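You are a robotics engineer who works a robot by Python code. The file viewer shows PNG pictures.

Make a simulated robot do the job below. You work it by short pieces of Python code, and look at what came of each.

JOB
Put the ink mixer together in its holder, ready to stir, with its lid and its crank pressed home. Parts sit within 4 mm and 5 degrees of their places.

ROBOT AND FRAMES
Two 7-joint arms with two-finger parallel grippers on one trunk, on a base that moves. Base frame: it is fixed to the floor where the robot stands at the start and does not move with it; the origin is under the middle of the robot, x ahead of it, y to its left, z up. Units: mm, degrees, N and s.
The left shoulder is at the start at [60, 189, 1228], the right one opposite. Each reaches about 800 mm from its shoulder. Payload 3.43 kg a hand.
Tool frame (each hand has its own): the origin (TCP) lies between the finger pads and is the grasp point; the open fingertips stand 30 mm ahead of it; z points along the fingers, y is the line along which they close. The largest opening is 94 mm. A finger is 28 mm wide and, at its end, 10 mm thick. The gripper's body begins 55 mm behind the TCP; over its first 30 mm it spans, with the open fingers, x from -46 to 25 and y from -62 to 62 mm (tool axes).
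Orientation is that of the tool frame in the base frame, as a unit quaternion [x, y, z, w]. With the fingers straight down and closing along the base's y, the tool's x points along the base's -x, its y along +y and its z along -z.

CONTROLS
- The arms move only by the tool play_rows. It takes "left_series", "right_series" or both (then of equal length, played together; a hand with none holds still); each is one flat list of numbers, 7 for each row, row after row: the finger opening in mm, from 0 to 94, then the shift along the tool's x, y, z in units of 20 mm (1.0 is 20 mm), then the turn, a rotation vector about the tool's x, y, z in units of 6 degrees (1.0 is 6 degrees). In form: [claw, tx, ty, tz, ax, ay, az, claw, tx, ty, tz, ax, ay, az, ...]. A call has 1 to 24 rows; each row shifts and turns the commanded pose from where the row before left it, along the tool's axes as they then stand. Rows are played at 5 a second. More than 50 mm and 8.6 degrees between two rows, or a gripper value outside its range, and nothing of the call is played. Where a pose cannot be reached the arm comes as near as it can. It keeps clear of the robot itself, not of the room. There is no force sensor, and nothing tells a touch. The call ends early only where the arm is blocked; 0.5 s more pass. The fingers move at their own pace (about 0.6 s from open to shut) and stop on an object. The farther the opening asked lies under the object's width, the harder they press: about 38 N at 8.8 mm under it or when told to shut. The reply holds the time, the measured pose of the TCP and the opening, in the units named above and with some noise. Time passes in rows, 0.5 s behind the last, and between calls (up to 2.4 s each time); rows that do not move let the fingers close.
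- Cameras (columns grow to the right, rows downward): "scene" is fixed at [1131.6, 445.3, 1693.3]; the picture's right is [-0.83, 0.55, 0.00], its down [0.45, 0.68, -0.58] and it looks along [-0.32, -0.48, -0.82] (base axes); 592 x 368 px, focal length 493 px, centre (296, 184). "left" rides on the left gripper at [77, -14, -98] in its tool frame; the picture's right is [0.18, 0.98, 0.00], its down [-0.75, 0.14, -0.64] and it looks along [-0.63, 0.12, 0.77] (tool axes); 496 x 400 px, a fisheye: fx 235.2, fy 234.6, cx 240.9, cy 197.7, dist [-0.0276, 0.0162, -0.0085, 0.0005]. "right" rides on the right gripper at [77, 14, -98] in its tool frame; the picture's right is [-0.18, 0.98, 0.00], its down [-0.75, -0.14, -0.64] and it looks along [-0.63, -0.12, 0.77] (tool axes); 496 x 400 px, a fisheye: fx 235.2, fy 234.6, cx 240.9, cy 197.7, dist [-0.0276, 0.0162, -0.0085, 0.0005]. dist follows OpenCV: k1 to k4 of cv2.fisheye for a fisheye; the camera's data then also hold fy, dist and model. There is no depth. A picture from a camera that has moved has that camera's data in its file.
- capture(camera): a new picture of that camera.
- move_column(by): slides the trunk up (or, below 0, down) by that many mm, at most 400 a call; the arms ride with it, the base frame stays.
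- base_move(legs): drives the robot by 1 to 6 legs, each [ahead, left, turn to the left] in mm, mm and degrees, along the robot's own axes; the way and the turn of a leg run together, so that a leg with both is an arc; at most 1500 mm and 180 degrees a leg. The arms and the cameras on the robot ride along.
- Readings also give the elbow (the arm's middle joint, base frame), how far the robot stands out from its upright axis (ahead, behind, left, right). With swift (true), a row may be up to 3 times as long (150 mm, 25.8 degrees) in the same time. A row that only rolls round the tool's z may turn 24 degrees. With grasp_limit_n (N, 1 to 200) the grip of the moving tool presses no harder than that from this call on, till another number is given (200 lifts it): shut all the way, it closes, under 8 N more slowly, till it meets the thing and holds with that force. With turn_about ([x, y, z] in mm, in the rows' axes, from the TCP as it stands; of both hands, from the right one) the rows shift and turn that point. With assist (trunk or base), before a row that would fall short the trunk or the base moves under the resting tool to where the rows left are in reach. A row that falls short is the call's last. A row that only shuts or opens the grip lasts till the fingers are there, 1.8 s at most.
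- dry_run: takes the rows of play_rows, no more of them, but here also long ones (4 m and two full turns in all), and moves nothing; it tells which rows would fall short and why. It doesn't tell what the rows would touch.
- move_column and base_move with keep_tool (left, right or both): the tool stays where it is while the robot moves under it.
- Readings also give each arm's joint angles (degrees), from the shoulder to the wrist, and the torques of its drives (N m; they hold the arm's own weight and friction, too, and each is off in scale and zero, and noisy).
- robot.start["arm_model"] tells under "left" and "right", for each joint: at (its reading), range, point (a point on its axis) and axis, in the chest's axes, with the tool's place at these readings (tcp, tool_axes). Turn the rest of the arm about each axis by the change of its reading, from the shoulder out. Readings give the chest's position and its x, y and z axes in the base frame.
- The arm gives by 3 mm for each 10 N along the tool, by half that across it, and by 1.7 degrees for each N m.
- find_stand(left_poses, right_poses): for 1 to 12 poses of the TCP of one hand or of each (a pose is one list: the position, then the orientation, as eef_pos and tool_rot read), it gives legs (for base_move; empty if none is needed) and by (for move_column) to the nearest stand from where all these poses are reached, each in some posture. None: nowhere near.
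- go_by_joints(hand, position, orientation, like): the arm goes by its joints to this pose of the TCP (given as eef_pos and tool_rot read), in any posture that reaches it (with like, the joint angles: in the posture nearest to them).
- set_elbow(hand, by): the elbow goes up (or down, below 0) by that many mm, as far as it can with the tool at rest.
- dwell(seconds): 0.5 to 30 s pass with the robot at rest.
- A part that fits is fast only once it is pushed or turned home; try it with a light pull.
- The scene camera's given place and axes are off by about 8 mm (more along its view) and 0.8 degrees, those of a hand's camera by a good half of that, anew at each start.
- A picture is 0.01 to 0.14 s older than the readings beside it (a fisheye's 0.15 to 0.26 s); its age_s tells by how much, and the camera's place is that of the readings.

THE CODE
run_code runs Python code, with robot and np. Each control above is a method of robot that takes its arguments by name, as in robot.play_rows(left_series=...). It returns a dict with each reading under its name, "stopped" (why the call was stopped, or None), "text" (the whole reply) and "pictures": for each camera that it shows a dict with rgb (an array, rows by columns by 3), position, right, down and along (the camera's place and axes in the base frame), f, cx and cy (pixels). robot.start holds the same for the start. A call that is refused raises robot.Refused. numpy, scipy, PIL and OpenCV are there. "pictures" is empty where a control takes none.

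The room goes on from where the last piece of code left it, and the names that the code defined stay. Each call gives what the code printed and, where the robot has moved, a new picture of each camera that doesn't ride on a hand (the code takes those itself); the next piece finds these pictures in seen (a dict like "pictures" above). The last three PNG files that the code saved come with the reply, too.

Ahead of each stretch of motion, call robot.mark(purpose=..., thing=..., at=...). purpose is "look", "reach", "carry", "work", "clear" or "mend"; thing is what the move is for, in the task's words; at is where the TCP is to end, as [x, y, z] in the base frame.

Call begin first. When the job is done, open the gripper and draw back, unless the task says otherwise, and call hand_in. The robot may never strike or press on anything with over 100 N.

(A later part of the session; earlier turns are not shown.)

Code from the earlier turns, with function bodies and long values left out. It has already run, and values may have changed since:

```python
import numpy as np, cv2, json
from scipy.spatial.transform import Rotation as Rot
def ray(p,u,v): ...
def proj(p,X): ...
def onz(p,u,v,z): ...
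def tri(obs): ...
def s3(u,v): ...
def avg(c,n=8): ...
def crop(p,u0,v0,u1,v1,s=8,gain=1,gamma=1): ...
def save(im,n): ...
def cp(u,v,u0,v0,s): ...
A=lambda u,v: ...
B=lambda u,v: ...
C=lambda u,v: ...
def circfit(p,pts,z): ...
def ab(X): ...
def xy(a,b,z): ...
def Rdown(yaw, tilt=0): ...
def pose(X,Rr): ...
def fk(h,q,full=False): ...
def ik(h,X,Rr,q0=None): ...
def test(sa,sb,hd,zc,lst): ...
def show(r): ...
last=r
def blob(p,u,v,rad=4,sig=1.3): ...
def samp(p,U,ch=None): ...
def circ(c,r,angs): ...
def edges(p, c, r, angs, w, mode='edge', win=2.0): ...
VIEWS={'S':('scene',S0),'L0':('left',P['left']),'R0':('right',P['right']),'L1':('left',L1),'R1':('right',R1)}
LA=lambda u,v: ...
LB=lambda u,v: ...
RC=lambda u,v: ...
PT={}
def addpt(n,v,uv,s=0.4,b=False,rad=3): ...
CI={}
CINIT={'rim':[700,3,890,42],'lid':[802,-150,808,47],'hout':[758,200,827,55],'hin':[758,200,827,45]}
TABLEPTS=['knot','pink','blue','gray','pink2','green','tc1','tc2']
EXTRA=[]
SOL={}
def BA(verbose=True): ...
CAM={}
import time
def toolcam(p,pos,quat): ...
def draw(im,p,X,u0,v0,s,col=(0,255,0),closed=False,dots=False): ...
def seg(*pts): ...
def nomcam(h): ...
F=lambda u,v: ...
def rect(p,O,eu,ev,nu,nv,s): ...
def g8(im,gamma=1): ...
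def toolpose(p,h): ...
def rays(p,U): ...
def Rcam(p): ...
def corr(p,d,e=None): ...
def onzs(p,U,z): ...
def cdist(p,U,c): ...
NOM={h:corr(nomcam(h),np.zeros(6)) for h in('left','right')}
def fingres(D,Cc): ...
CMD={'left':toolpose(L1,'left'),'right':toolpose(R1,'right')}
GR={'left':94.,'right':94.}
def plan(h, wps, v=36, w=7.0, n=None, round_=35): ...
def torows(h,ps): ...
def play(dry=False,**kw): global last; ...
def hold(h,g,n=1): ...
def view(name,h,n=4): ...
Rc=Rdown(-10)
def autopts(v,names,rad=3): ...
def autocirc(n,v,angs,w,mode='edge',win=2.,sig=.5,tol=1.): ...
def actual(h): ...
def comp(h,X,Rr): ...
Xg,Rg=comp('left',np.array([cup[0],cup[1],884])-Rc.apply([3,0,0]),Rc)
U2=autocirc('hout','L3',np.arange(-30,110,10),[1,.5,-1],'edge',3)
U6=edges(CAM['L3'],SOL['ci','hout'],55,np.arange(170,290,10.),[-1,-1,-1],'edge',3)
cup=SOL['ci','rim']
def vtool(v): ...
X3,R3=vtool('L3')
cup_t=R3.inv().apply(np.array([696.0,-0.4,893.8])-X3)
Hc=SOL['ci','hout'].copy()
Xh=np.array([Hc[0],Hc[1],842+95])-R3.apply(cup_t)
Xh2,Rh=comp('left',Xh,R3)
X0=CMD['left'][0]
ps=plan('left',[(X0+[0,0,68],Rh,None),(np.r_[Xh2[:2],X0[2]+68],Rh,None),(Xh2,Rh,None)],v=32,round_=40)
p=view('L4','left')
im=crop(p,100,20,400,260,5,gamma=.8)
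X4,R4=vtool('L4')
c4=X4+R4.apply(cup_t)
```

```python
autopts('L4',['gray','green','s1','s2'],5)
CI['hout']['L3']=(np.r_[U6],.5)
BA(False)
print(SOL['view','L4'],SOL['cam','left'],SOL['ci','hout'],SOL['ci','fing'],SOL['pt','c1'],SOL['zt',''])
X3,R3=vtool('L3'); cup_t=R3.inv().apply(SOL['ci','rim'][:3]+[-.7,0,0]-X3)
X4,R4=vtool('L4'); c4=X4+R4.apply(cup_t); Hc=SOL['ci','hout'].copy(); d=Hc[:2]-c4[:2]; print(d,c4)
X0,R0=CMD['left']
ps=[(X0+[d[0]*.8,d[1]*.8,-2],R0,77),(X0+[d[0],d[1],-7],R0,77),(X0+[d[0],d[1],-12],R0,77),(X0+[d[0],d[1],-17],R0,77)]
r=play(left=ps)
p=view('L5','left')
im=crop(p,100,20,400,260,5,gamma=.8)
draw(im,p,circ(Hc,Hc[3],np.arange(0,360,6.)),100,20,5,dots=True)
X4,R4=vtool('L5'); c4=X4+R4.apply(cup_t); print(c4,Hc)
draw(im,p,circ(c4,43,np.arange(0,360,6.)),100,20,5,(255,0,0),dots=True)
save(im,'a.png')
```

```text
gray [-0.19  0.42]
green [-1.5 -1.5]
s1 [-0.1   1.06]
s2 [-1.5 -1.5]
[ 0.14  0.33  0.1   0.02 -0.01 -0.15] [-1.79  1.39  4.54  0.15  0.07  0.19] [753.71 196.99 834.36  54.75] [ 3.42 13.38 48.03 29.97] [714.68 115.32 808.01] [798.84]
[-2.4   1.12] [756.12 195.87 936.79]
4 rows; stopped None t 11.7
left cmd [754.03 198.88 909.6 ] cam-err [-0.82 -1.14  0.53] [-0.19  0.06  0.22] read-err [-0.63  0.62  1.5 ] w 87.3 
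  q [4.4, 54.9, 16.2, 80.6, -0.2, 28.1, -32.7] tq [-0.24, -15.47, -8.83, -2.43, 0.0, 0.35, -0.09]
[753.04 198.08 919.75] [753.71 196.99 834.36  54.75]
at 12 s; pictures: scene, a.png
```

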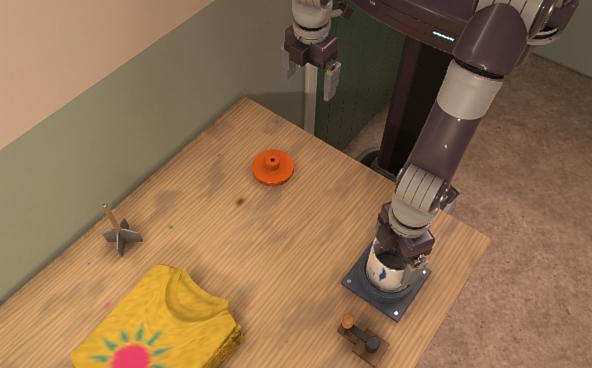

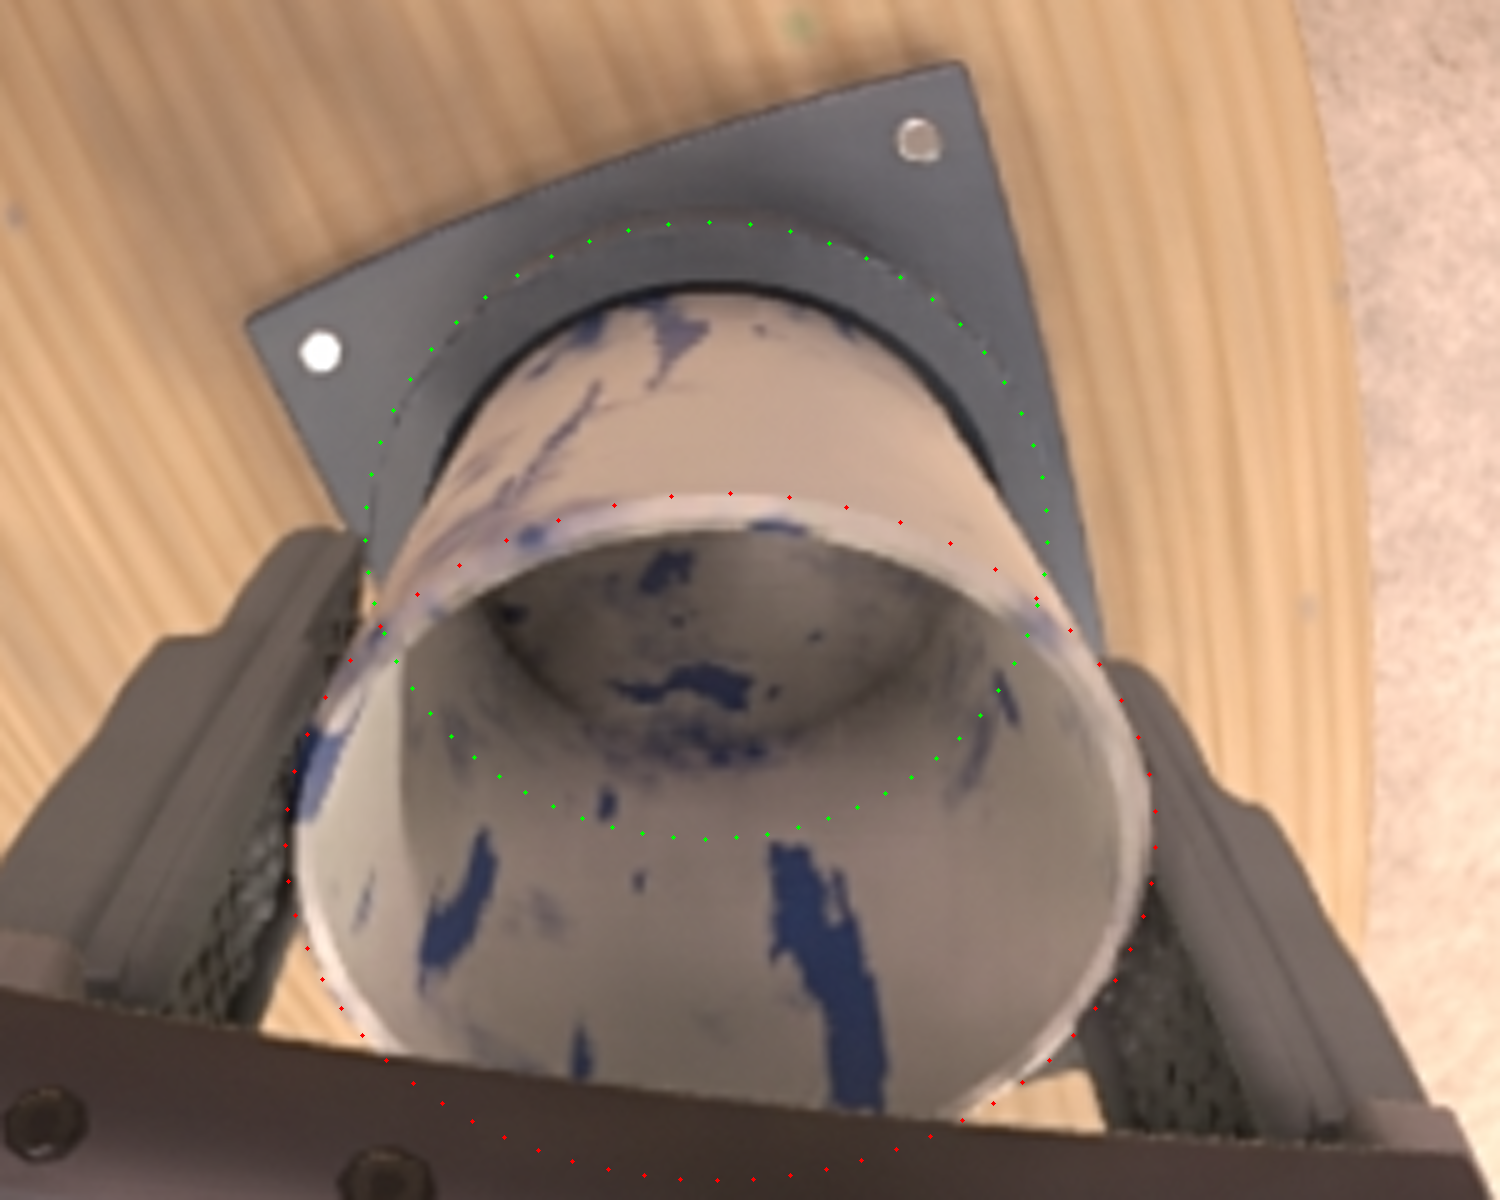

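```python
addpt('s2','L4',cp(906,120,100,20,5),.4); addpt('green','L4',cp(797,17,100,20,5),.4)
X0,R0=CMD['left']
ps=[(X0+[.4,-.6,dz],R0,77) for dz in(-7,-14,-19,-22.5)]
r=play(left=ps)
p=view('L6','left')
X4,R4=vtool('L6'); c4=X4+R4.apply(cup_t); print(c4,Hc)
im=crop(p,100,20,400,260,5,gamma=.8)
draw(im,p,circ(Hc,Hc[3],np.arange(0,360,6.)),100,20,5,dots=True)
draw(im,p,circ(c4,43,np.arange(0,360,6.)),100,20,5,(255,0,0),dots=True)
save(im,'a.png')
```

```text
4 rows; stopped None t 12.8
left cmd [754.43 198.28 887.1 ] cam-err [-0.15 -1.05  5.35] [-0.26 -0.1   0.08] read-err [0.27 0.02 5.3 ] w 87.3 
  q [4.4, 57.7, 16.4, 78.5, 0.1, 27.2, -33.1] tq [0.02, -9.26, -4.41, -0.41, -0.11, 0.1, -0.06]
[754.08 197.58 902.07] [753.71 196.99 834.36  54.75]
at 13 s; pictures: scene, a.png
```

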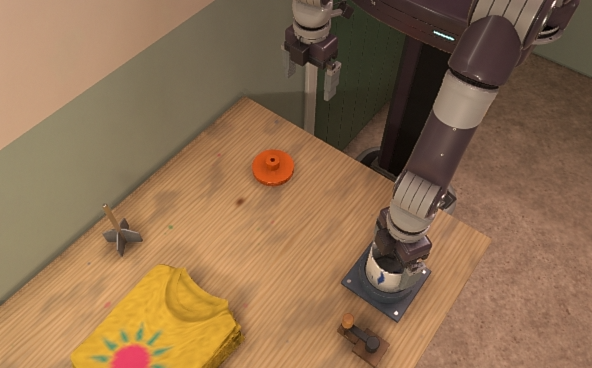

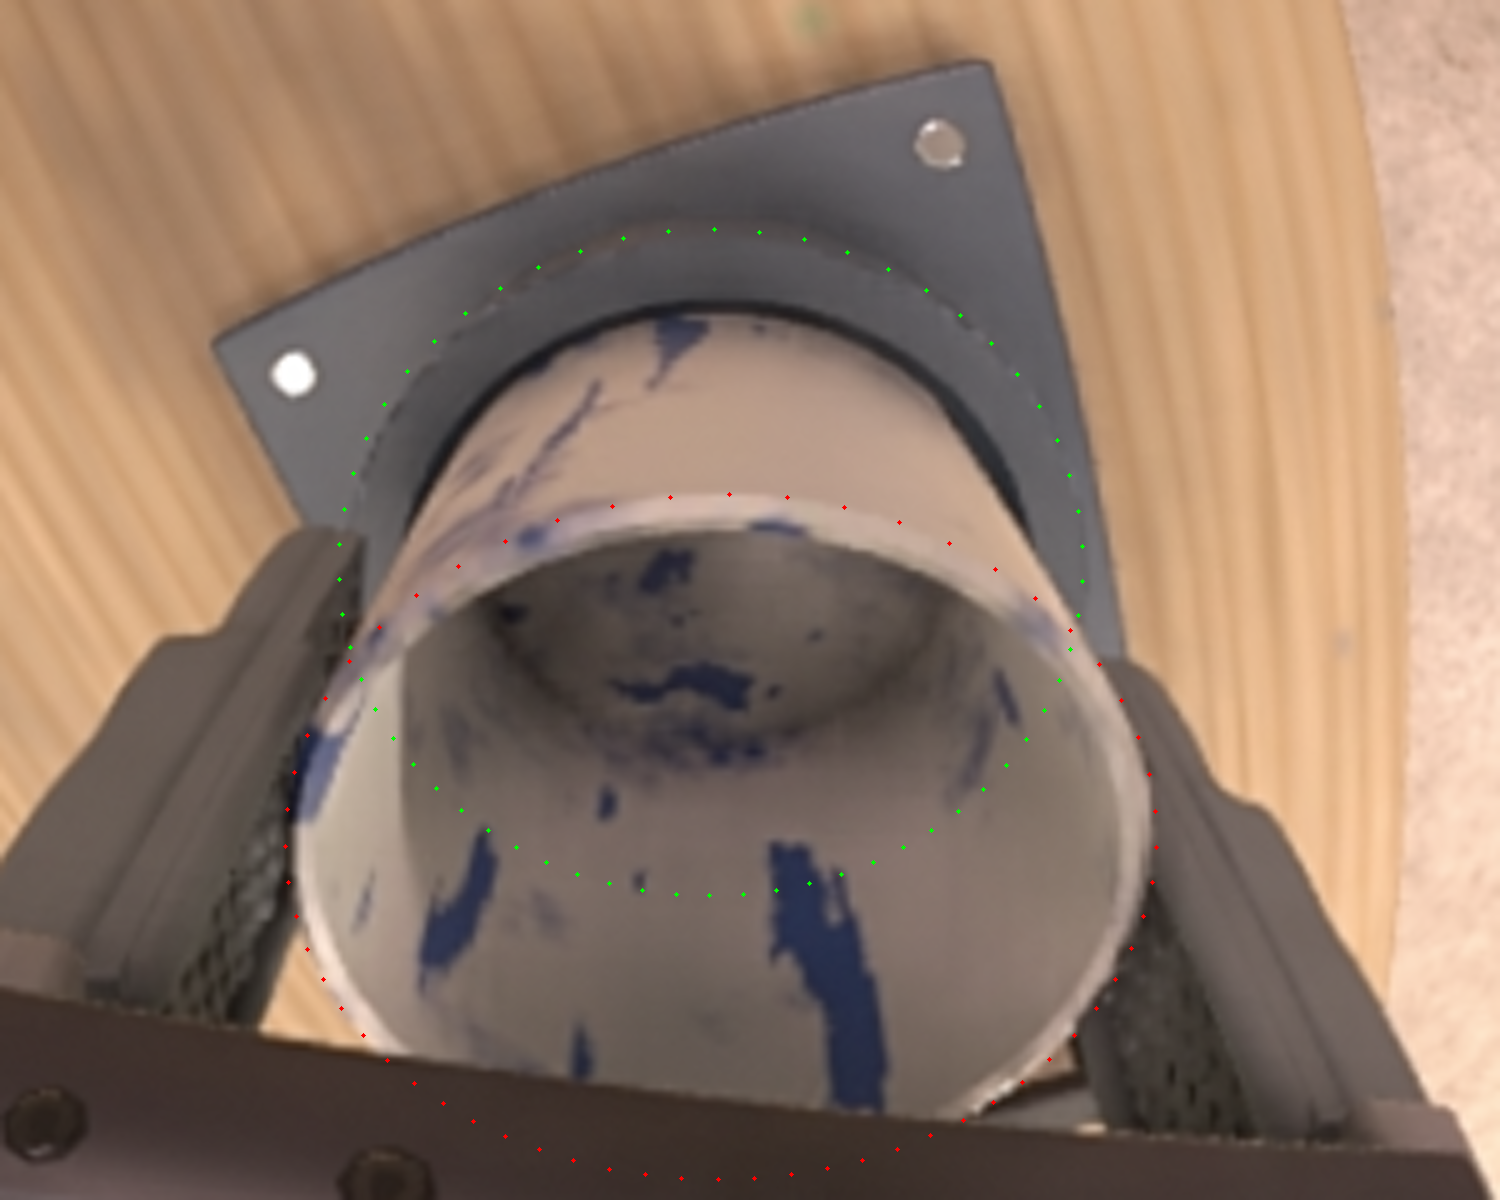

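```python
X0,R0=CMD['left']; Xp=xy(150,-15,1070); Rp=Rdown(-70)
robot.mark(purpose='clear',thing='mixer cup',at=list(map(float,Xp)))
ps=[(X0+[0,0,4.5],R0,94),(X0+[0,0,4.8],R0,94)]
sv=CMD['left']; CMD['left']=ps[-1][:2]; GR['left']=94
ps+=plan('left',[(X0+[0,0,95],R0,94),(Xp,Rp,94)],round_=35); CMD['left']=sv
play(dry=True,left=ps)
r=play(left=ps)
p=view('L7','left'); im=crop(p,60,0,460,280,4,gamma=.8)
draw(im,p,circ([Hc[0],Hc[1],902],41.4,np.arange(0,360,6.)),60,0,4,dots=True)
draw(im,p,np.array([SOL['pt',n] for n in('s1','s2','s4','hub','knob','green','gray','tc1')]),60,0,4,(255,0,0),dots=True)
save(im,'a.png'); print(r['robot x, y, heading'])
```

```text
14 rows: every row is in reach
14 rows; stopped None t 16.0
left cmd [ 657.05  316.78 1070.  ] cam-err [-3.53 -2.05  0.97] [-0.32  0.01  0.16] read-err [-3.35 -0.18  1.5 ] w 94.0 
  q [24.5, 32.1, 12.6, 92.0, 0.3, 43.4, -112.9] tq [-0.1, -13.34, -8.74, -3.55, 0.05, -0.03, -0.12]
[339.3, -173.3, 18.1]
at 16 s; pictures: scene, a.png
```

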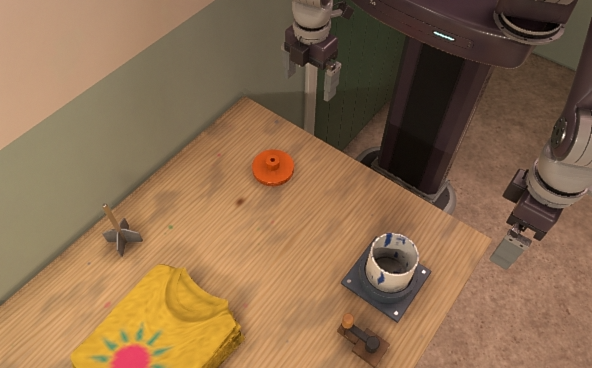

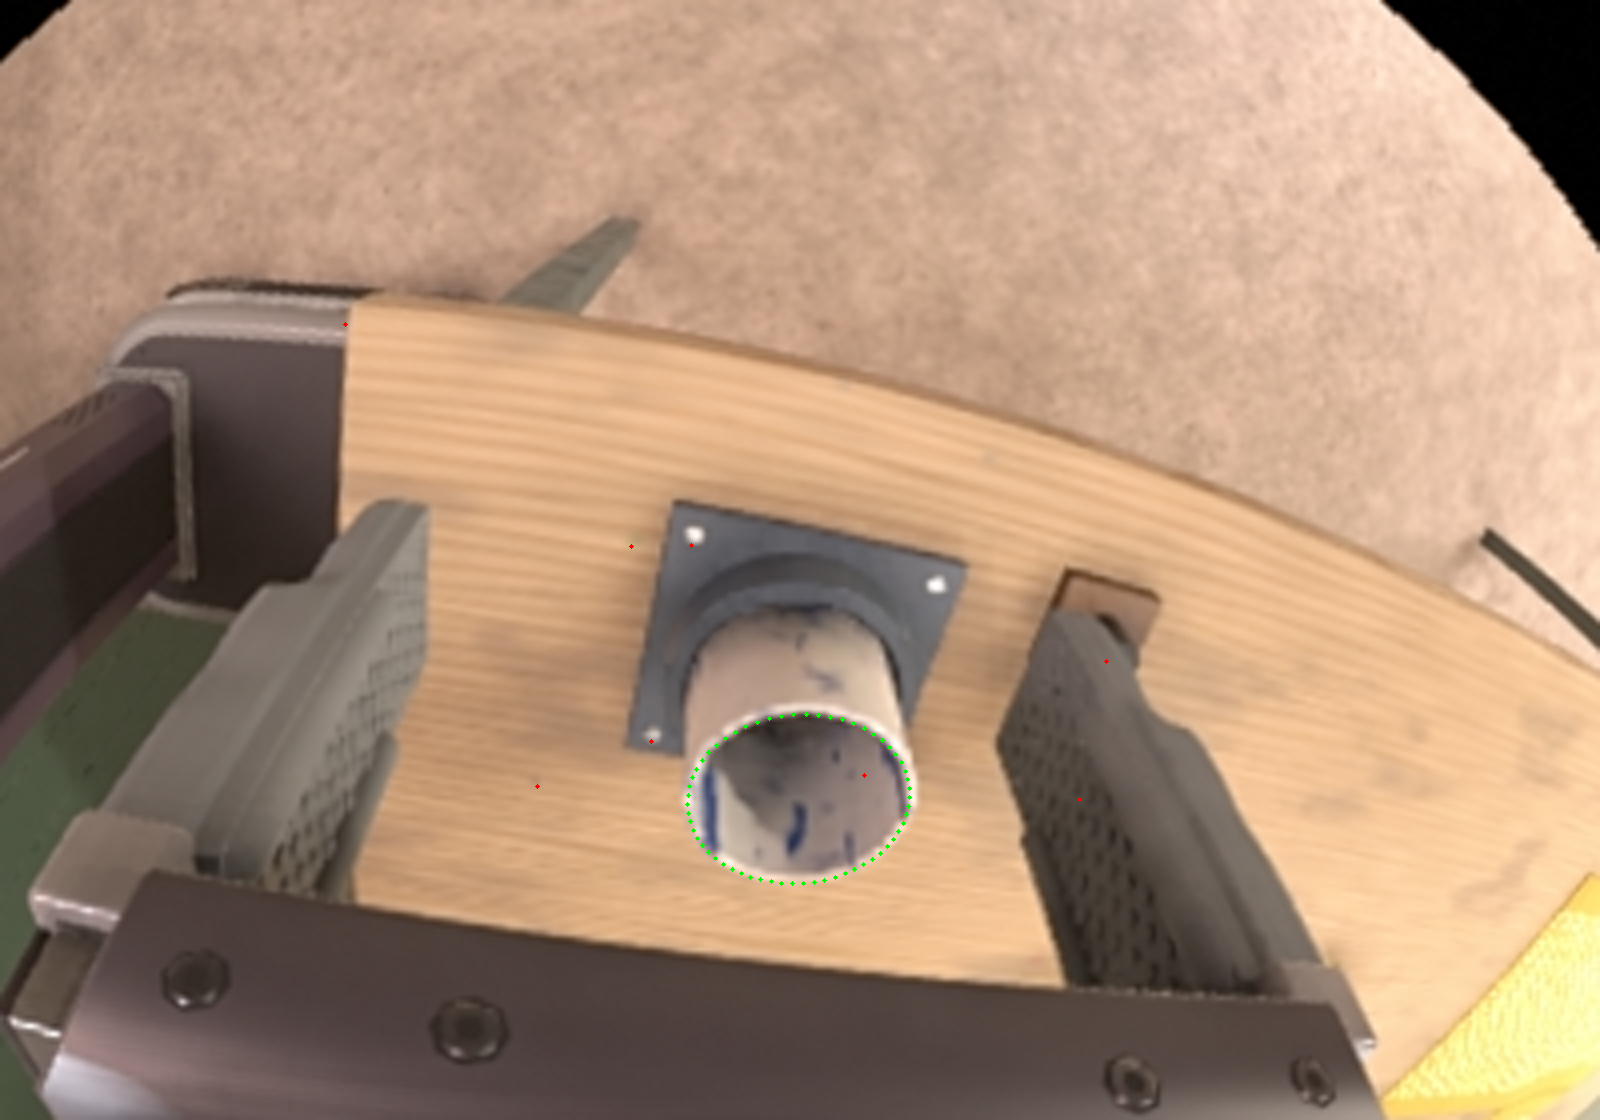

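```python
old=CAM['L7']
r=robot.dwell(seconds=0.5); print(r['left_eef_pos'],r['time'])
p=view('L7','left'); print(old['position'],p['position'])
for n in('s1','s2'):
    for q in (old,p):
        u=proj(q,SOL['pt',n])[0]; b=blob(q,*blob(q,u[0],u[1]-1,rad=4),rad=4); print(n,np.array(b)-u)
```

```text
[653.7, 316.5, 1071.4] 16.5
[ 614.2   378.85 1166.03] [ 614.1   378.66 1165.92]
s1 [ 0.53 -1.61]
s1 [ 2.07 -1.39]
s2 [ 0.97 -2.56]
s2 [ 1.88 -1.8 ]
at 16 s; pictures: scene
```

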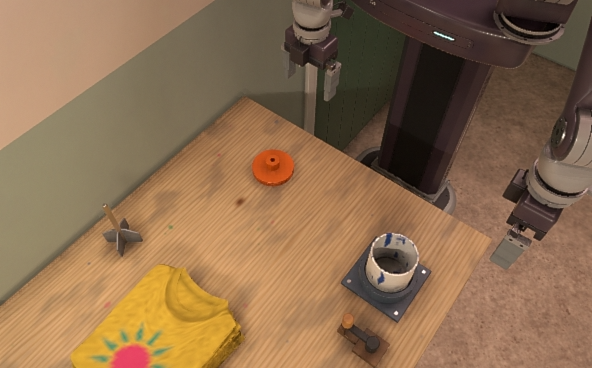

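```python
VS={'L1':(.9,.12),'R1':(.9,.12),'L2':(1.2,.15),'L4':(1.2,.15)}
def BA(verbose=True):
    used={v for n in PT for v in PT[n]}|{v for n in CI for v in CI[n]}
    names=[('cam',c,6) for c in ['scene','left','right']]+[('view',v,6) for v in VIEWS if VIEWS[v][0]!='scene' and v in used]+[('pt',n,3) for n in PT]+[('ci',n,4) for n in CI]+[('zt','',1)]
    x0=[];idx={};i=0
    for k,n,d in names:
        idx[k,n]=np.arange(i,i+d); i+=d
        if (k,n) in SOL: x0+=list(SOL[k,n])
        elif k=='pt': x0+=list(PINIT[n]) if n in PINIT else list(tri([(CAM[v],o[0],o[1]) for v,o in PT[n].items()])[0])
        elif k=='ci': x0+=list(CINIT[n])
        else: x0+=[0]*6
    x=np.array(x0,float); un=lambda x:{k:x[j] for k,j in idx.items()}
    RAW={v:corr(p,np.zeros(6)) for v,(c,p) in VIEWS.items()}
    cam=lambda D,v:corr(RAW[v],D['cam',VIEWS[v][0]],D.get(('view',v)))
    vk=lambda v:[('cam',VIEWS[v][0])]+([('view',v)] if ('view',v) in idx else [])
    T=[('scene',[('cam','scene')],lambda D:D['cam','scene']/[5,5,9,.5,.5,.5])]
    for c in('left','right'): T.append((c,[('cam',c)],lambda D,c=c:D['cam',c]/[3,3,3,.35,.35,.35]))
    for k,v in idx:
        if k=='view': a,b=VS.get(v,(.7,.12)); T.append((v,[(k,v)],lambda D,v=v,a=a,b=b:D['view',v]/[a,a,a,b,b,b]))
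    for n in PT:
        for v,o in PT[n].items(): T.append((n+'/'+v,vk(v)+[('pt',n)],lambda D,n=n,v=v,o=o:(proj(cam(D,v),D['pt',n])[0]-o[:2])/o[2]))
        if n in TABLEPTS: T.append((n+'z',[('pt',n),('zt','')],lambda D,n=n:(D['pt',n][2]-D['zt',''])/.3))
    for n in CI:
        for v,(U,s) in CI[n].items(): T.append((n+'/'+v,vk(v)+[('ci',n)],lambda D,n=n,v=v,U=U,s=s:cdist(cam(D,v),U,D['ci',n])/s))
    for i,g in enumerate(EXTRA): T.append(('x%d'%i,[k for k in idx if k[0]!='view'],lambda D,g=g:g(D,None)))
    for it in range(6):
        Hs=np.zeros((len(x),len(x)));gr=np.zeros(len(x));lb=[]
        D=un(x)
        for l,ks,f in T:
            r0=np.atleast_1d(f(D)); J=[];js=[]
            for k in ks:
                for m,j in enumerate(idx[k]):
                    D2=dict(D); D2[k]=D[k].copy(); D2[k][m]+=1e-3; J.append((f(D2)-r0)/1e-3); js.append(j)
            J=np.array(J).T; w=1/np.sqrt(1+(r0/2)**2); Hs[np.ix_(js,js)]+=J.T@(w[:,None]*J); gr[js]+=J.T@(w*r0); lb.append((l,r0))
        dx=-np.linalg.solve(Hs+1e-6*np.eye(len(x)),gr); x=x+dx
        if np.abs(dx).max()<.02: break
    D=un(x); SOL.update(D); sd=un(np.sqrt(np.diag(np.linalg.inv(Hs+1e-6*np.eye(len(x))))))
    for v in VIEWS: CAM[v]=cam(D,v)
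    for k in D:
        if verbose is True or (verbose and k[1] in verbose): print(k,D[k],sd[k])
    print('bad',[(l,round(float(np.abs(r).max()),1)) for l,r in lb if np.abs(r).max()>2.3])
PINIT={}
G7=lambda u,v:cp(u,v,60,0,4)
addpt('s3','S',B(640,765),.3,True); addpt('s3','L7',G7(942,587),.3,True); addpt('s2','L7',G7(699,538),.3,True); addpt('s1','L7',G7(659,736),.4,True)
t=time.time(); BA(); print(time.time()-t)
print(ab([339.3,-173.3,0]),ab(SOL['pt','tc1']),ab(SOL['pt','tc2']), ab(onz(CAM['L7'],*G7(628,222),0)))
```

```text
('cam', 'scene') [ 0.07 -4.14  0.16 -0.04 -0.01 -0.48] [2.86 3.32 2.67 0.17 0.16 0.12]
('cam', 'left') [-1.84  1.94  5.92  0.11  0.04  0.16] [0.44 1.28 1.47 0.13 0.11 0.11]
('cam', 'right') [-0.48  3.2   2.61 -0.36  0.07 -0.46] [0.51 1.3  1.5  0.18 0.15 0.12]
('view', 'L0') [-0.02  0.19 -0.07  0.01  0.02  0.04] [0.66 0.64 0.66 0.1  0.09 0.1 ]
('view', 'R0') [-0.09  0.03 -0.04 -0.    0.02  0.02] [0.68 0.69 0.68 0.11 0.11 0.11]
('view', 'L1') [ 0.36  0.52  0.32 -0.01  0.08  0.03] [0.6  0.67 0.64 0.09 0.09 0.08]
('view', 'R1') [ 0.56 -0.07 -0.34 -0.01 -0.05  0.01] [0.66 0.73 0.7  0.1  0.11 0.1 ]
('view', 'L2') [-0.61  0.37 -0.52  0.05 -0.1   0.01] [0.59 0.59 0.6  0.1  0.12 0.09]
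('view', 'L3') [-0.07 -0.58 -0.08  0.01  0.02 -0.01] [0.54 0.56 0.58 0.1  0.11 0.09]
('view', 'L4') [-0.14  1.32  0.57  0.05  0.02 -0.11] [0.73 0.77 0.81 0.14 0.14 0.12]
('view', 'L7') [-0.07 -0.43  0.15 -0.1   0.   -0.07] [0.64 0.67 0.68 0.11 0.1  0.12]
('pt', 'knot') [ 908.55 -114.75  797.55] [1.24 0.88 1.89]
('pt', 'pink') [ 886.43 -254.98  797.56] [1.36 1.13 1.9 ]
('pt', 'blue') [ 719.1  -270.68  797.55] [1.27 1.1  1.9 ]
('pt', 'gray') [687.75  68.61 797.33] [1.   0.55 1.88]
('pt', 'green') [668.47 212.5  797.68] [1.02 0.81 1.88]
('pt', 'hole') [ 802.46 -150.14  833.61] [1.13 0.77 1.91]
('pt', 's1') [722.91 129.99 805.14] [0.97 0.62 1.88]
('pt', 's2') [688.33 230.21 805.74] [0.99 0.78 1.88]
('pt', 's4') [823.08 165.52 806.27] [1.03 0.8  1.98]
('pt', 'tc1') [515.78 248.95 797.5 ] [1.41 1.14 1.9 ]
('pt', 'tc2') [ 741.06 -388.25  797.51] [1.63 1.78 1.9 ]
('pt', 'c1') [716.57 116.01 806.51] [1.38 1.12 2.92]
('pt', 'c2') [674.21 237.39 804.15] [1.33 1.29 2.39]
('pt', 'c4') [837.42 158.84 804.58] [1.45 1.24 2.75]
('pt', 'hub') [865.14 289.9  830.65] [1.33 1.31 2.17]
('pt', 'knob') [884.37 238.05 861.  ] [1.45 1.31 2.51]
('pt', 's3') [787.81 265.5  806.67] [1.04 0.94 2.2 ]
('ci', 'rim') [697.92  -0.28 892.83  41.5 ] [0.99 0.48 1.74 0.15]
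('ci', 'lid') [ 802.44 -150.09  812.3    47.27] [1.14 0.77 1.98 0.33]
('ci', 'hout') [755.72 197.92 832.99  54.9 ] [0.95 0.73 1.82 0.19]
('ci', 'hin') [755.77 197.97 830.43  43.89] [0.97 0.75 1.97 0.34]
('ci', 'fing') [ 2.42 13.32 47.79 29.93] [1.32 0.2  0.59 0.68]
('zt', '') [797.53] [1.88]
bad [('green/L4', 2.5), ('s1/L2', 2.9)]
1.4599082469940186
[-309.37  345.73    0.  ] [ -5.63   3.41 797.5 ] [  1.1  679.23 797.51] [35.37 34.06  0.  ]
at 16 s; pictures: none, as the robot has not moved
```

```python
robot.mark(purpose='reach',thing='mixer paddle',at=[1150.,-160.,935.])
Xl,Rl=actual('left'); Xr,Rr_=actual('right'); oldCMD=dict(CMD); pose0=last['robot x, y, heading']
r=robot.base_move(legs=[[195,6,0.7]]); show(r); last=r
r=robot.dwell(seconds=0.5); show(r); print(ab([*r['robot x, y, heading'][:2],0]))
for h,(X,Rt) in(('left',(Xl,Rl)),('right',(Xr,Rr_))):
    Xn,Rn=actual(h); D_=Rn*Rt.inv(); CMD[h]=(Xn+D_.apply(oldCMD[h][0]-X),D_*oldCMD[h][1]); print(h,Xn,D_.as_rotvec(degrees=True))
save(crop(view('L8','left'),60,0,460,280,4,gamma=.8),'a.png'); save(crop(view('R2','right'),20,0,480,280,3,gamma=.8),'b.png')
```

```text
{'stopped': None, 'time': 18.6, 'left_eef_pos': [837.0, 391.8, 1070.1], 'left_gripper_width': 94.0, 'right_eef_pos': [878.2, -105.9, 1001.4], 'right_gripper_width': 93.8, 'robot x, y, heading': [531.7, -106.9, 19.3], 'chest position': [530.4, -102.3, 1227.7]}
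{'stopped': None, 'time': 19.1, 'left_eef_pos': [835.7, 390.8, 1070.7], 'left_gripper_width': 94.0, 'right_eef_pos': [877.9, -106.2, 1001.5], 'right_gripper_width': 93.8, 'robot x, y, heading': [531.6, -106.9, 19.3], 'chest position': [527.3, -103.0, 1227.1]}
[-105.93  345.2     0.  ]
left [ 835.35  390.57 1070.93] [-0.17 -0.02  0.85]
right [ 876.16 -106.4  1001.84] [-0.02 -0.01  0.78]
at 19 s; pictures: scene, a.png, b.png
```

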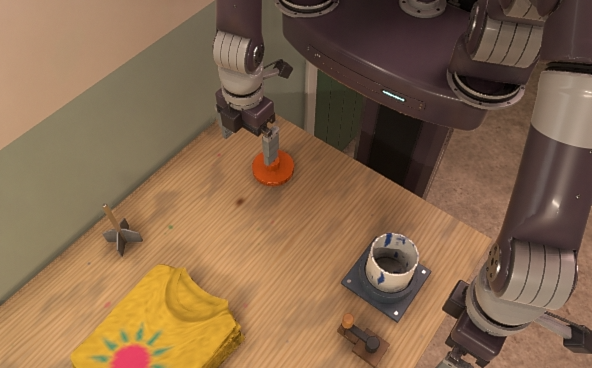

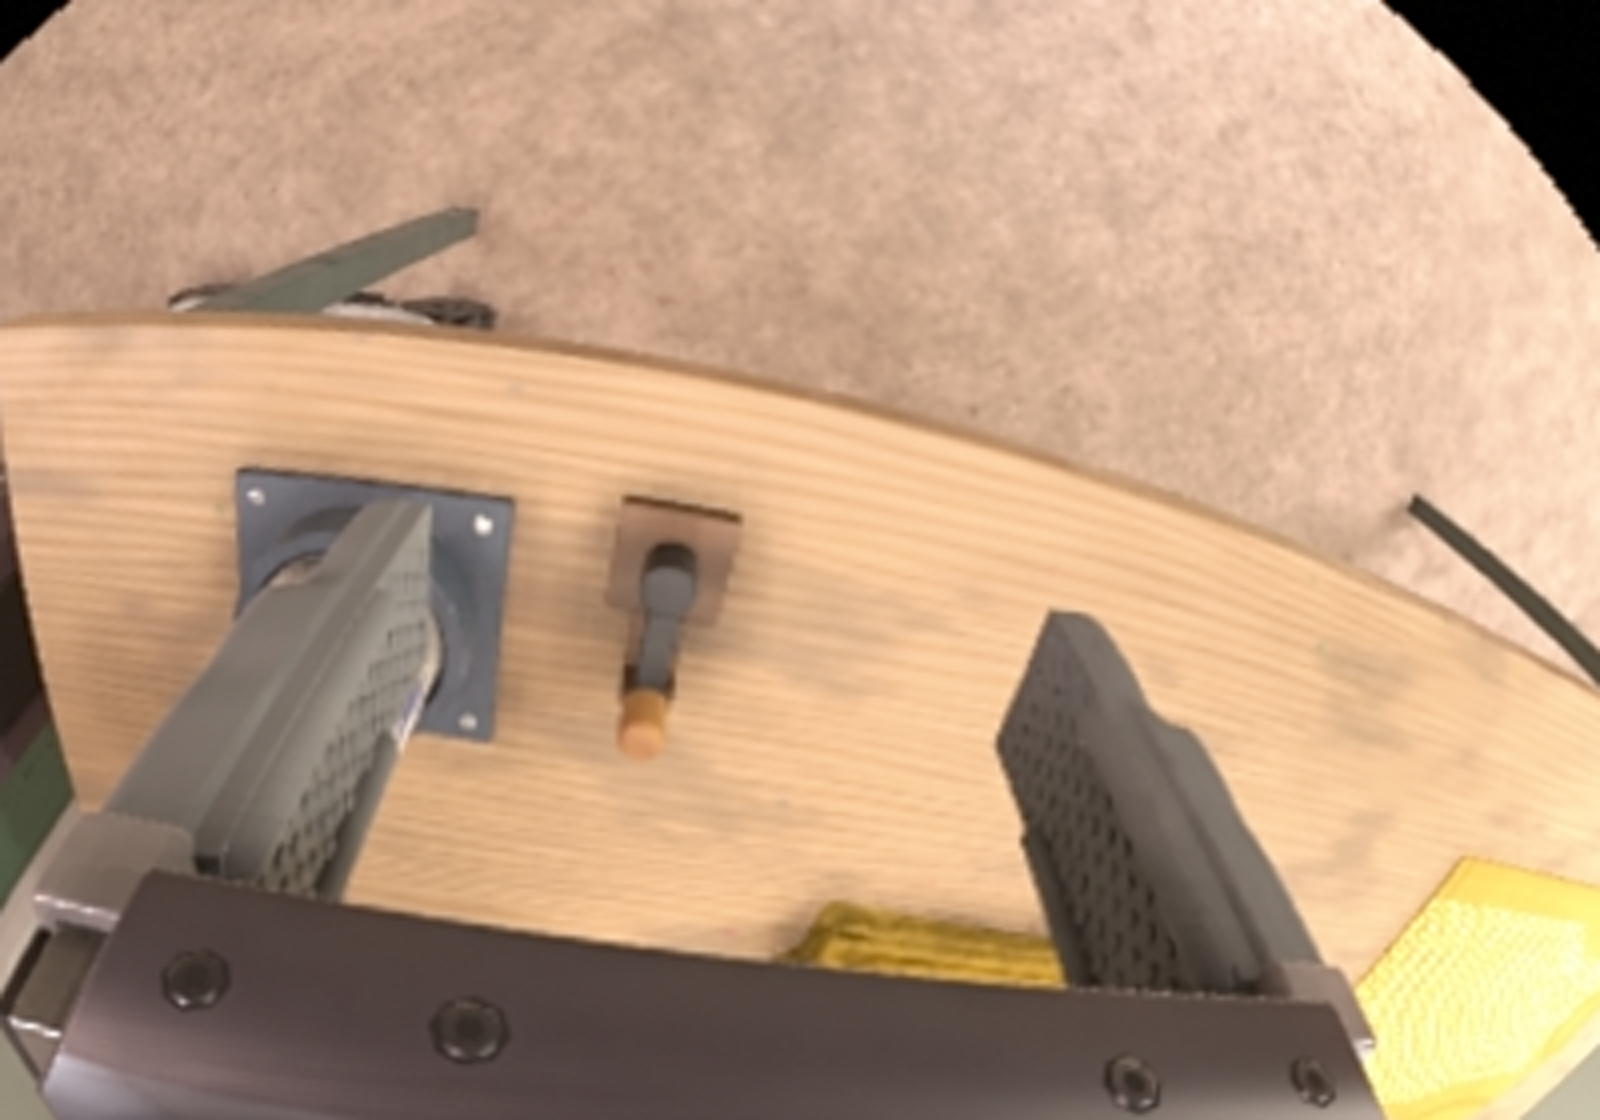

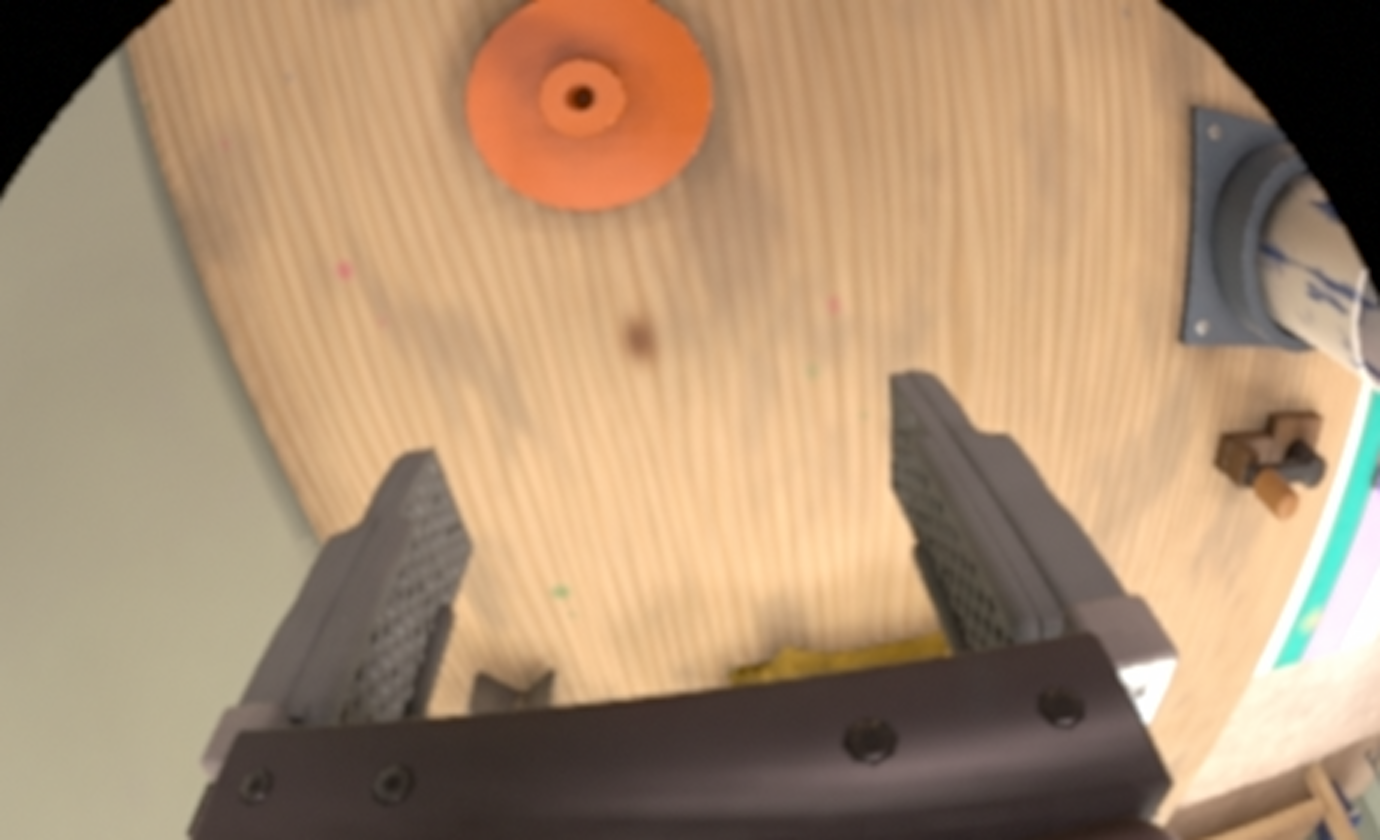

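```python
r=robot.dwell(seconds=1.0); show(r)
view('L8','left'); view('R2','right')
G8=lambda u,v:cp(u,v,20,0,3)
def addb(n,v,uv,rad=4,s=.3):
    addpt(n,v,blob(VIEWS[v][1],*blob(VIEWS[v][1],*uv,rad=rad),rad=rad),s)
for n,uv,rad in(('hole',(581,97),5),('knot',(640,341),7),('pink',(344,270),4),('s1',(1214,132),3),('s4',(1202,327),3),('g2',(560,592),3)): addb(n,'R2',G8(*uv),rad)
addb('g2','S',s3(512,681),3); TABLEPTS.append('g2')
for n,uv in(('s2',(255,496)),('s3',(483,524)),('s4',(467,721))): addb(n,'L8',G7(*uv),3)
addpt('hub','L8',G7(667,588),.6); addpt('knob','L8',G7(640,740),.6)
CI['lid']['R2']=(edges(CAM['R2'],SOL['ci','lid'],47.3,np.arange(-110,130,10.),[-1,1,1],'edge',3),.5)
BA(['scene','left','right','R2','L8','hole','lid','hout','fing','hub','knob',''])
zt=SOL['zt',''][0]; Sc=CAM['S']
ft=np.array([onz(Sc,*C(*q),zt) for q in [(250,722),(738,715),(450,935),(545,505)]]); print(ft,ft.mean(0),ab(ft.mean(0)))
for z in (920,930,940,950): print(onz(Sc,*C(205,212),z))
print('wall', [ab(onz(CAM['R2'],*G8(*q),zt)) for q in[(133,50),(210,290),(318,535)]])
```

```text
{'stopped': None, 'time': 20.1, 'left_eef_pos': [835.4, 390.7, 1071.0], 'left_gripper_width': 94.0, 'right_eef_pos': [877.5, -106.3, 1001.6], 'right_gripper_width': 93.8, 'robot x, y, heading': [531.6, -106.9, 19.3], 'chest position': [527.1, -103.2, 1227.1]}
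('cam', 'scene') [-1.45 -3.62 -1.36 -0.04  0.06 -0.48] [2.68 2.95 2.29 0.16 0.15 0.1 ]
('cam', 'left') [-1.97  1.77  6.11  0.06  0.09  0.18] [0.42 1.22 1.43 0.12 0.1  0.1 ]
('cam', 'right') [-0.72  2.96  2.89 -0.42  0.16 -0.49] [0.46 1.24 1.45 0.15 0.13 0.11]
('view', 'L8') [-0.08 -0.32 -0.16 -0.05  0.    0.  ] [0.61 0.64 0.65 0.1  0.1  0.11]
('view', 'R2') [-0.04 -0.14 -0.08 -0.02 -0.01  0.08] [0.58 0.56 0.54 0.09 0.1  0.09]
('pt', 'hole') [ 802.81 -150.03  833.19] [0.94 0.62 1.82]
('pt', 'hub') [866.34 290.81 830.71] [0.98 0.98 2.02]
('pt', 'knob') [885.39 238.81 860.81] [1.03 1.07 2.2 ]
('ci', 'lid') [ 802.76 -150.17  812.25   47.33] [0.94 0.62 1.87 0.2 ]
('ci', 'hout') [756.24 198.56 832.7   55.04] [0.81 0.62 1.74 0.18]
('ci', 'fing') [ 2.45 13.3  47.7  29.91] [1.24 0.2  0.58 0.68]
('zt', '') [797.16] [1.78]
bad [('green/L4', 2.6), ('s1/L2', 3.0), ('hub/L3', 2.3)]
[[1185.45 -176.77  797.16]
 [1124.86 -138.97  797.16]
 [1173.84 -127.88  797.16]
 [1135.04 -188.08  797.16]] [1154.8  -157.93  797.16] [467.14 595.34 797.16]
[1155.35 -169.1   920.  ]
[1155.04 -161.23  930.  ]
[1154.73 -153.35  940.  ]
[1154.43 -145.47  950.  ]
wall [array([ 24.78, 678.15, 797.16]), array([166.57, 676.38, 797.16]), array([321.21, 677.47, 797.16])]
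at 20 s; pictures: scene
```

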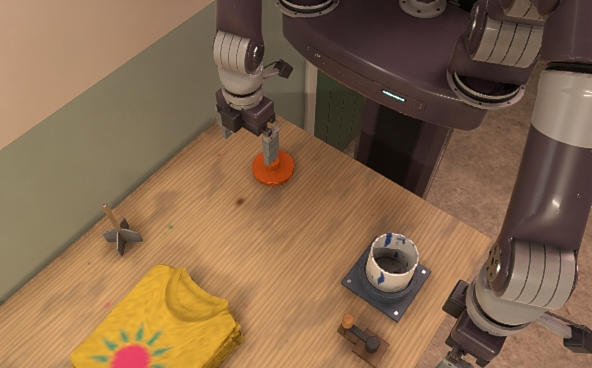

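```python
pad=np.array([1154.8,-158.,934.]); Rpd=Rdown(19)
Xp=np.r_[pad[:2],984]-Rpd.apply([2,0,0])
ps=plan('right',[(Xp+[-40,10,14],Rpd,50),(Xp,Rpd,44)],v=40); ps+=[ps[-1]]*2
play(dry=True,right=ps)
robot.mark(purpose='reach',thing='mixer paddle',at=[float(Xp[0]),float(Xp[1]),925.])
r=play(right=ps)
p=view('R3','right',6); im=crop(p,160,60,330,240,8,gamma=.9)
draw(im,p,seg(pad,np.r_[pad[:2],zt]),160,60,8,dots=True); draw(im,p,ft,160,60,8,(255,0,0),dots=True)
save(im,'a.png'); save(crop(p,0,0,496,300,3),'b.png')
```

```text
11 rows: every row is in reach
11 rows; stopped None t 23.4
right cmd [1156.69 -157.35  984.  ] cam-err [-2.89  0.18 -2.6 ] [ 0.   -0.    0.17] read-err [-1.89  0.55 -1.7 ] w 43.9 
  q [7.5, 58.1, 8.1, 65.9, 0.1, 47.8, -7.6] tq [0.12, -17.17, -10.8, -4.24, 0.02, 0.0, 0.0]
at 23 s; pictures: scene, a.png, b.png
```

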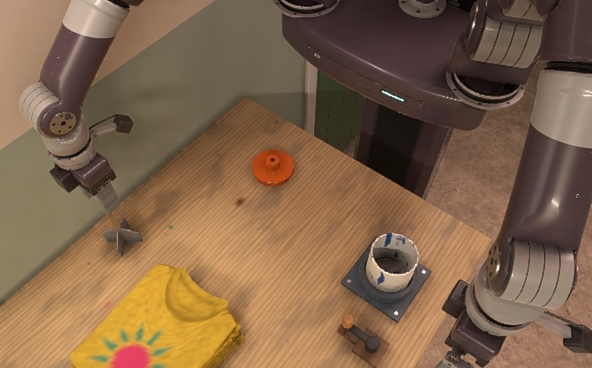

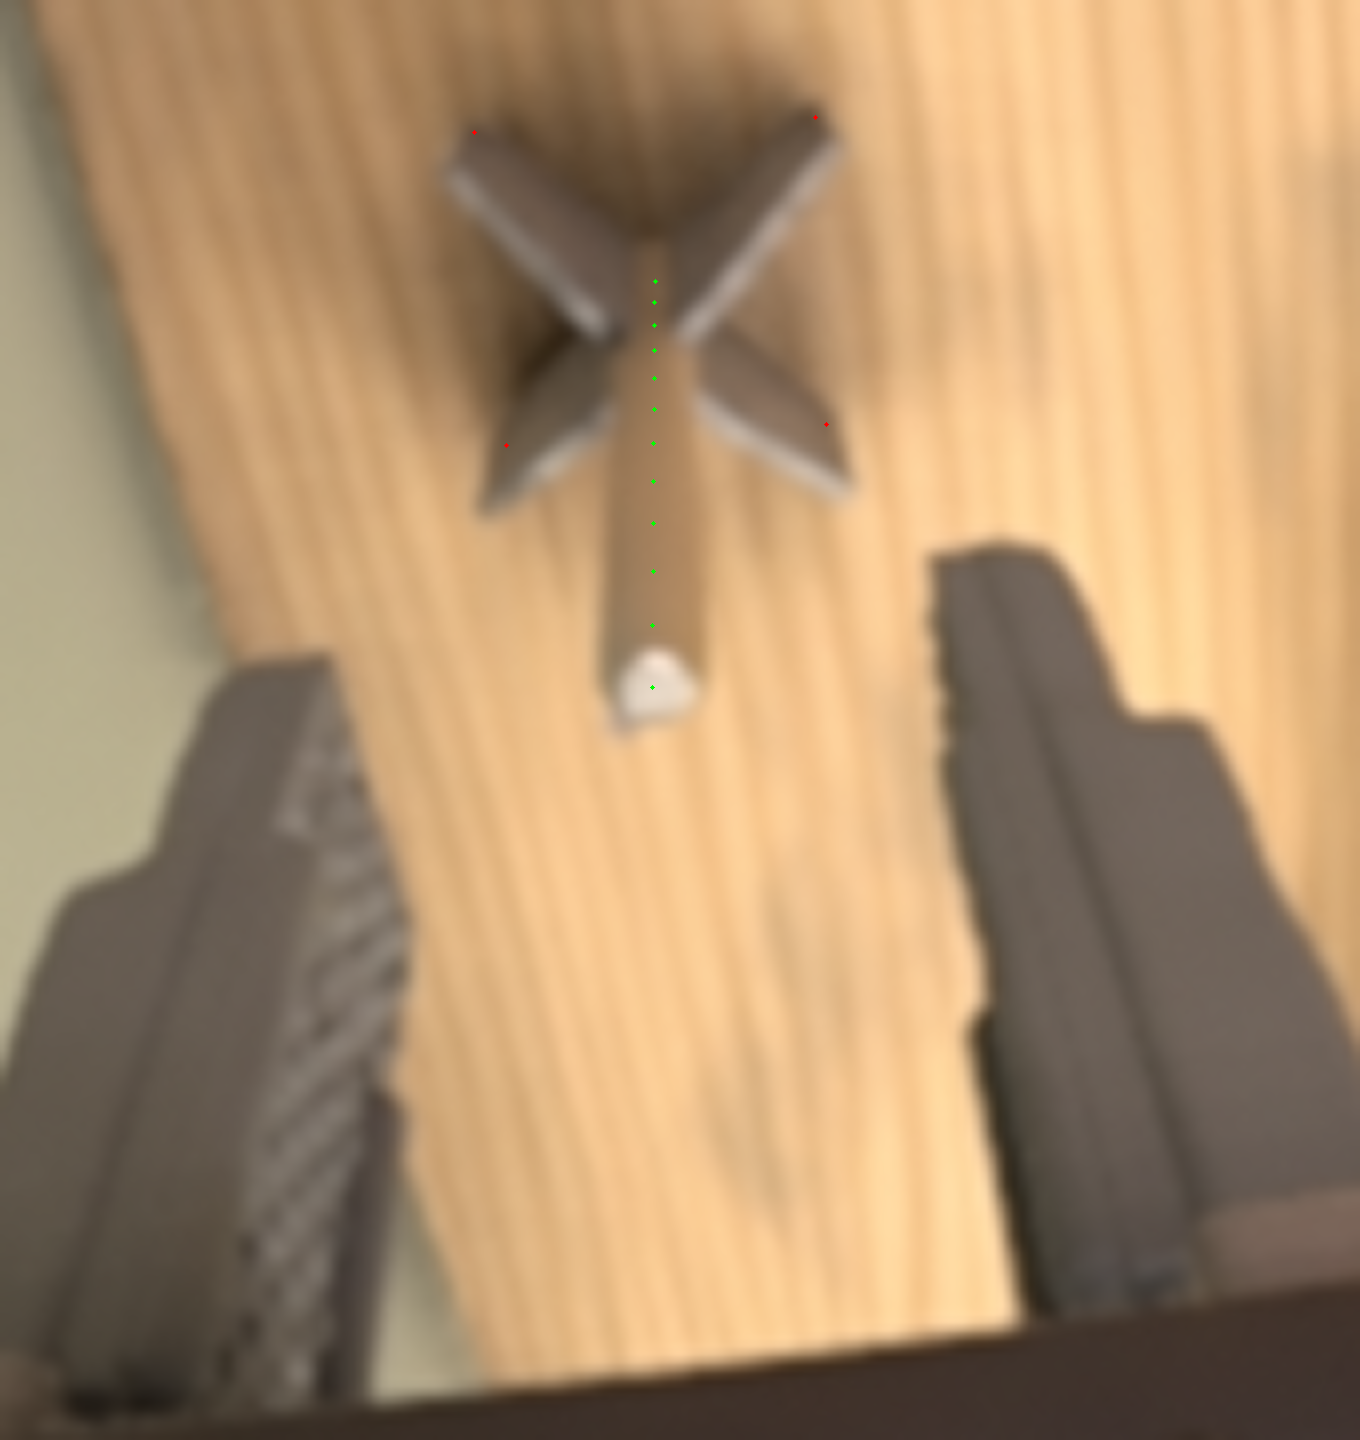

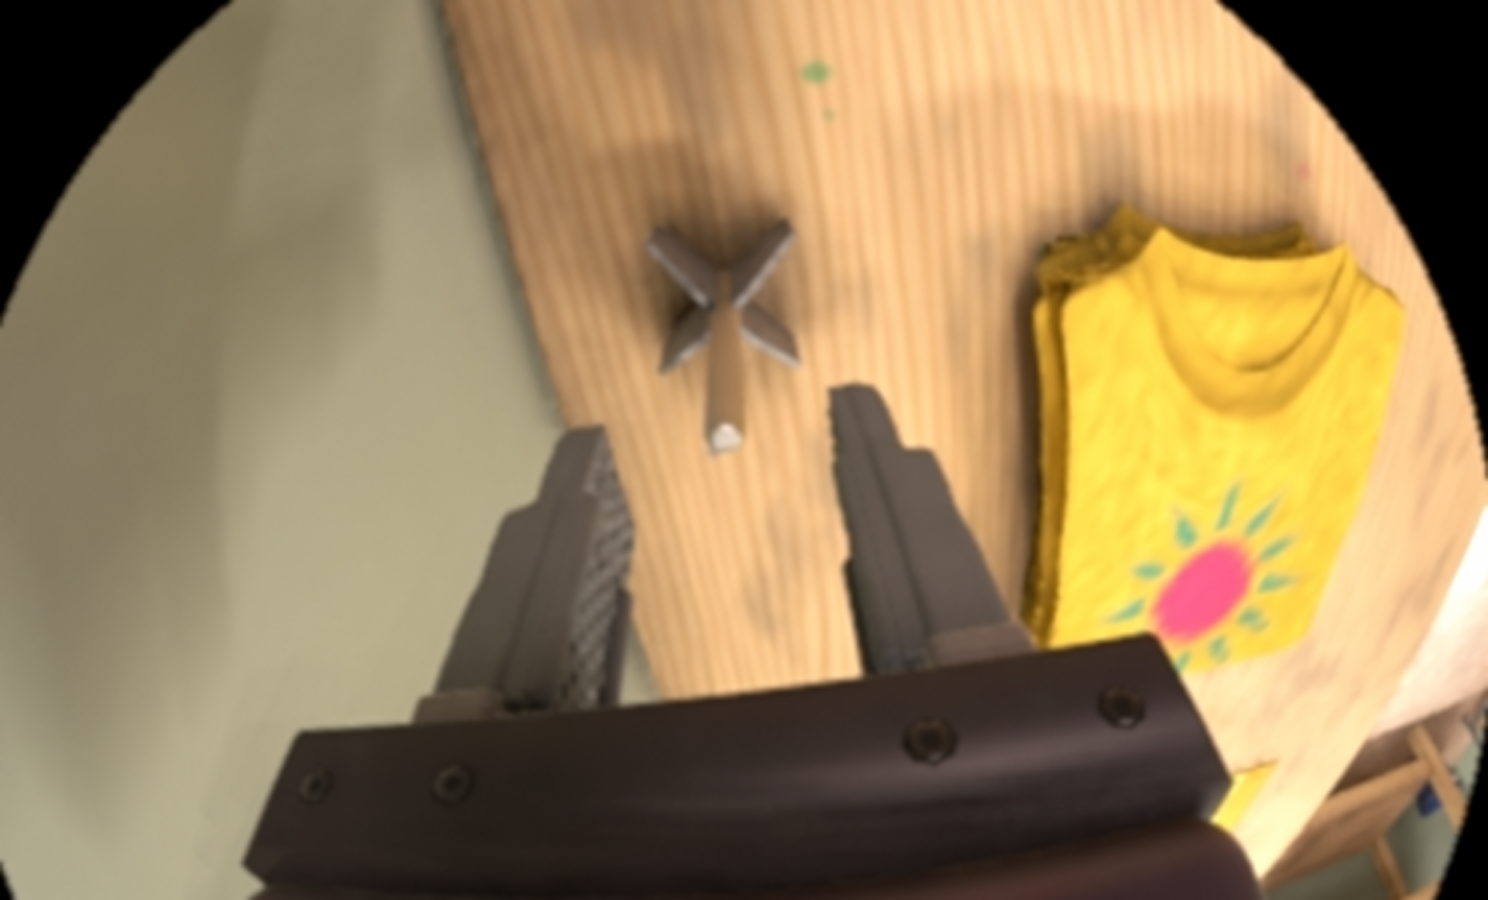

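```python
p=view('R3','right',20)
im=rect(p,[pad[0]+12,pad[1]+12,934],[0,-1,0],[-1,0,0],24,24,30)
a=g8((im-100)*255/150)
b=g8((im[...,2:3].repeat(3,2)-60)*255/170)
save(np.hstack([a,b]),'a.png')
save(crop(p,228,125,256,160,30),'b.png')
```

```text
at 23 s; pictures: a.png, b.png
```

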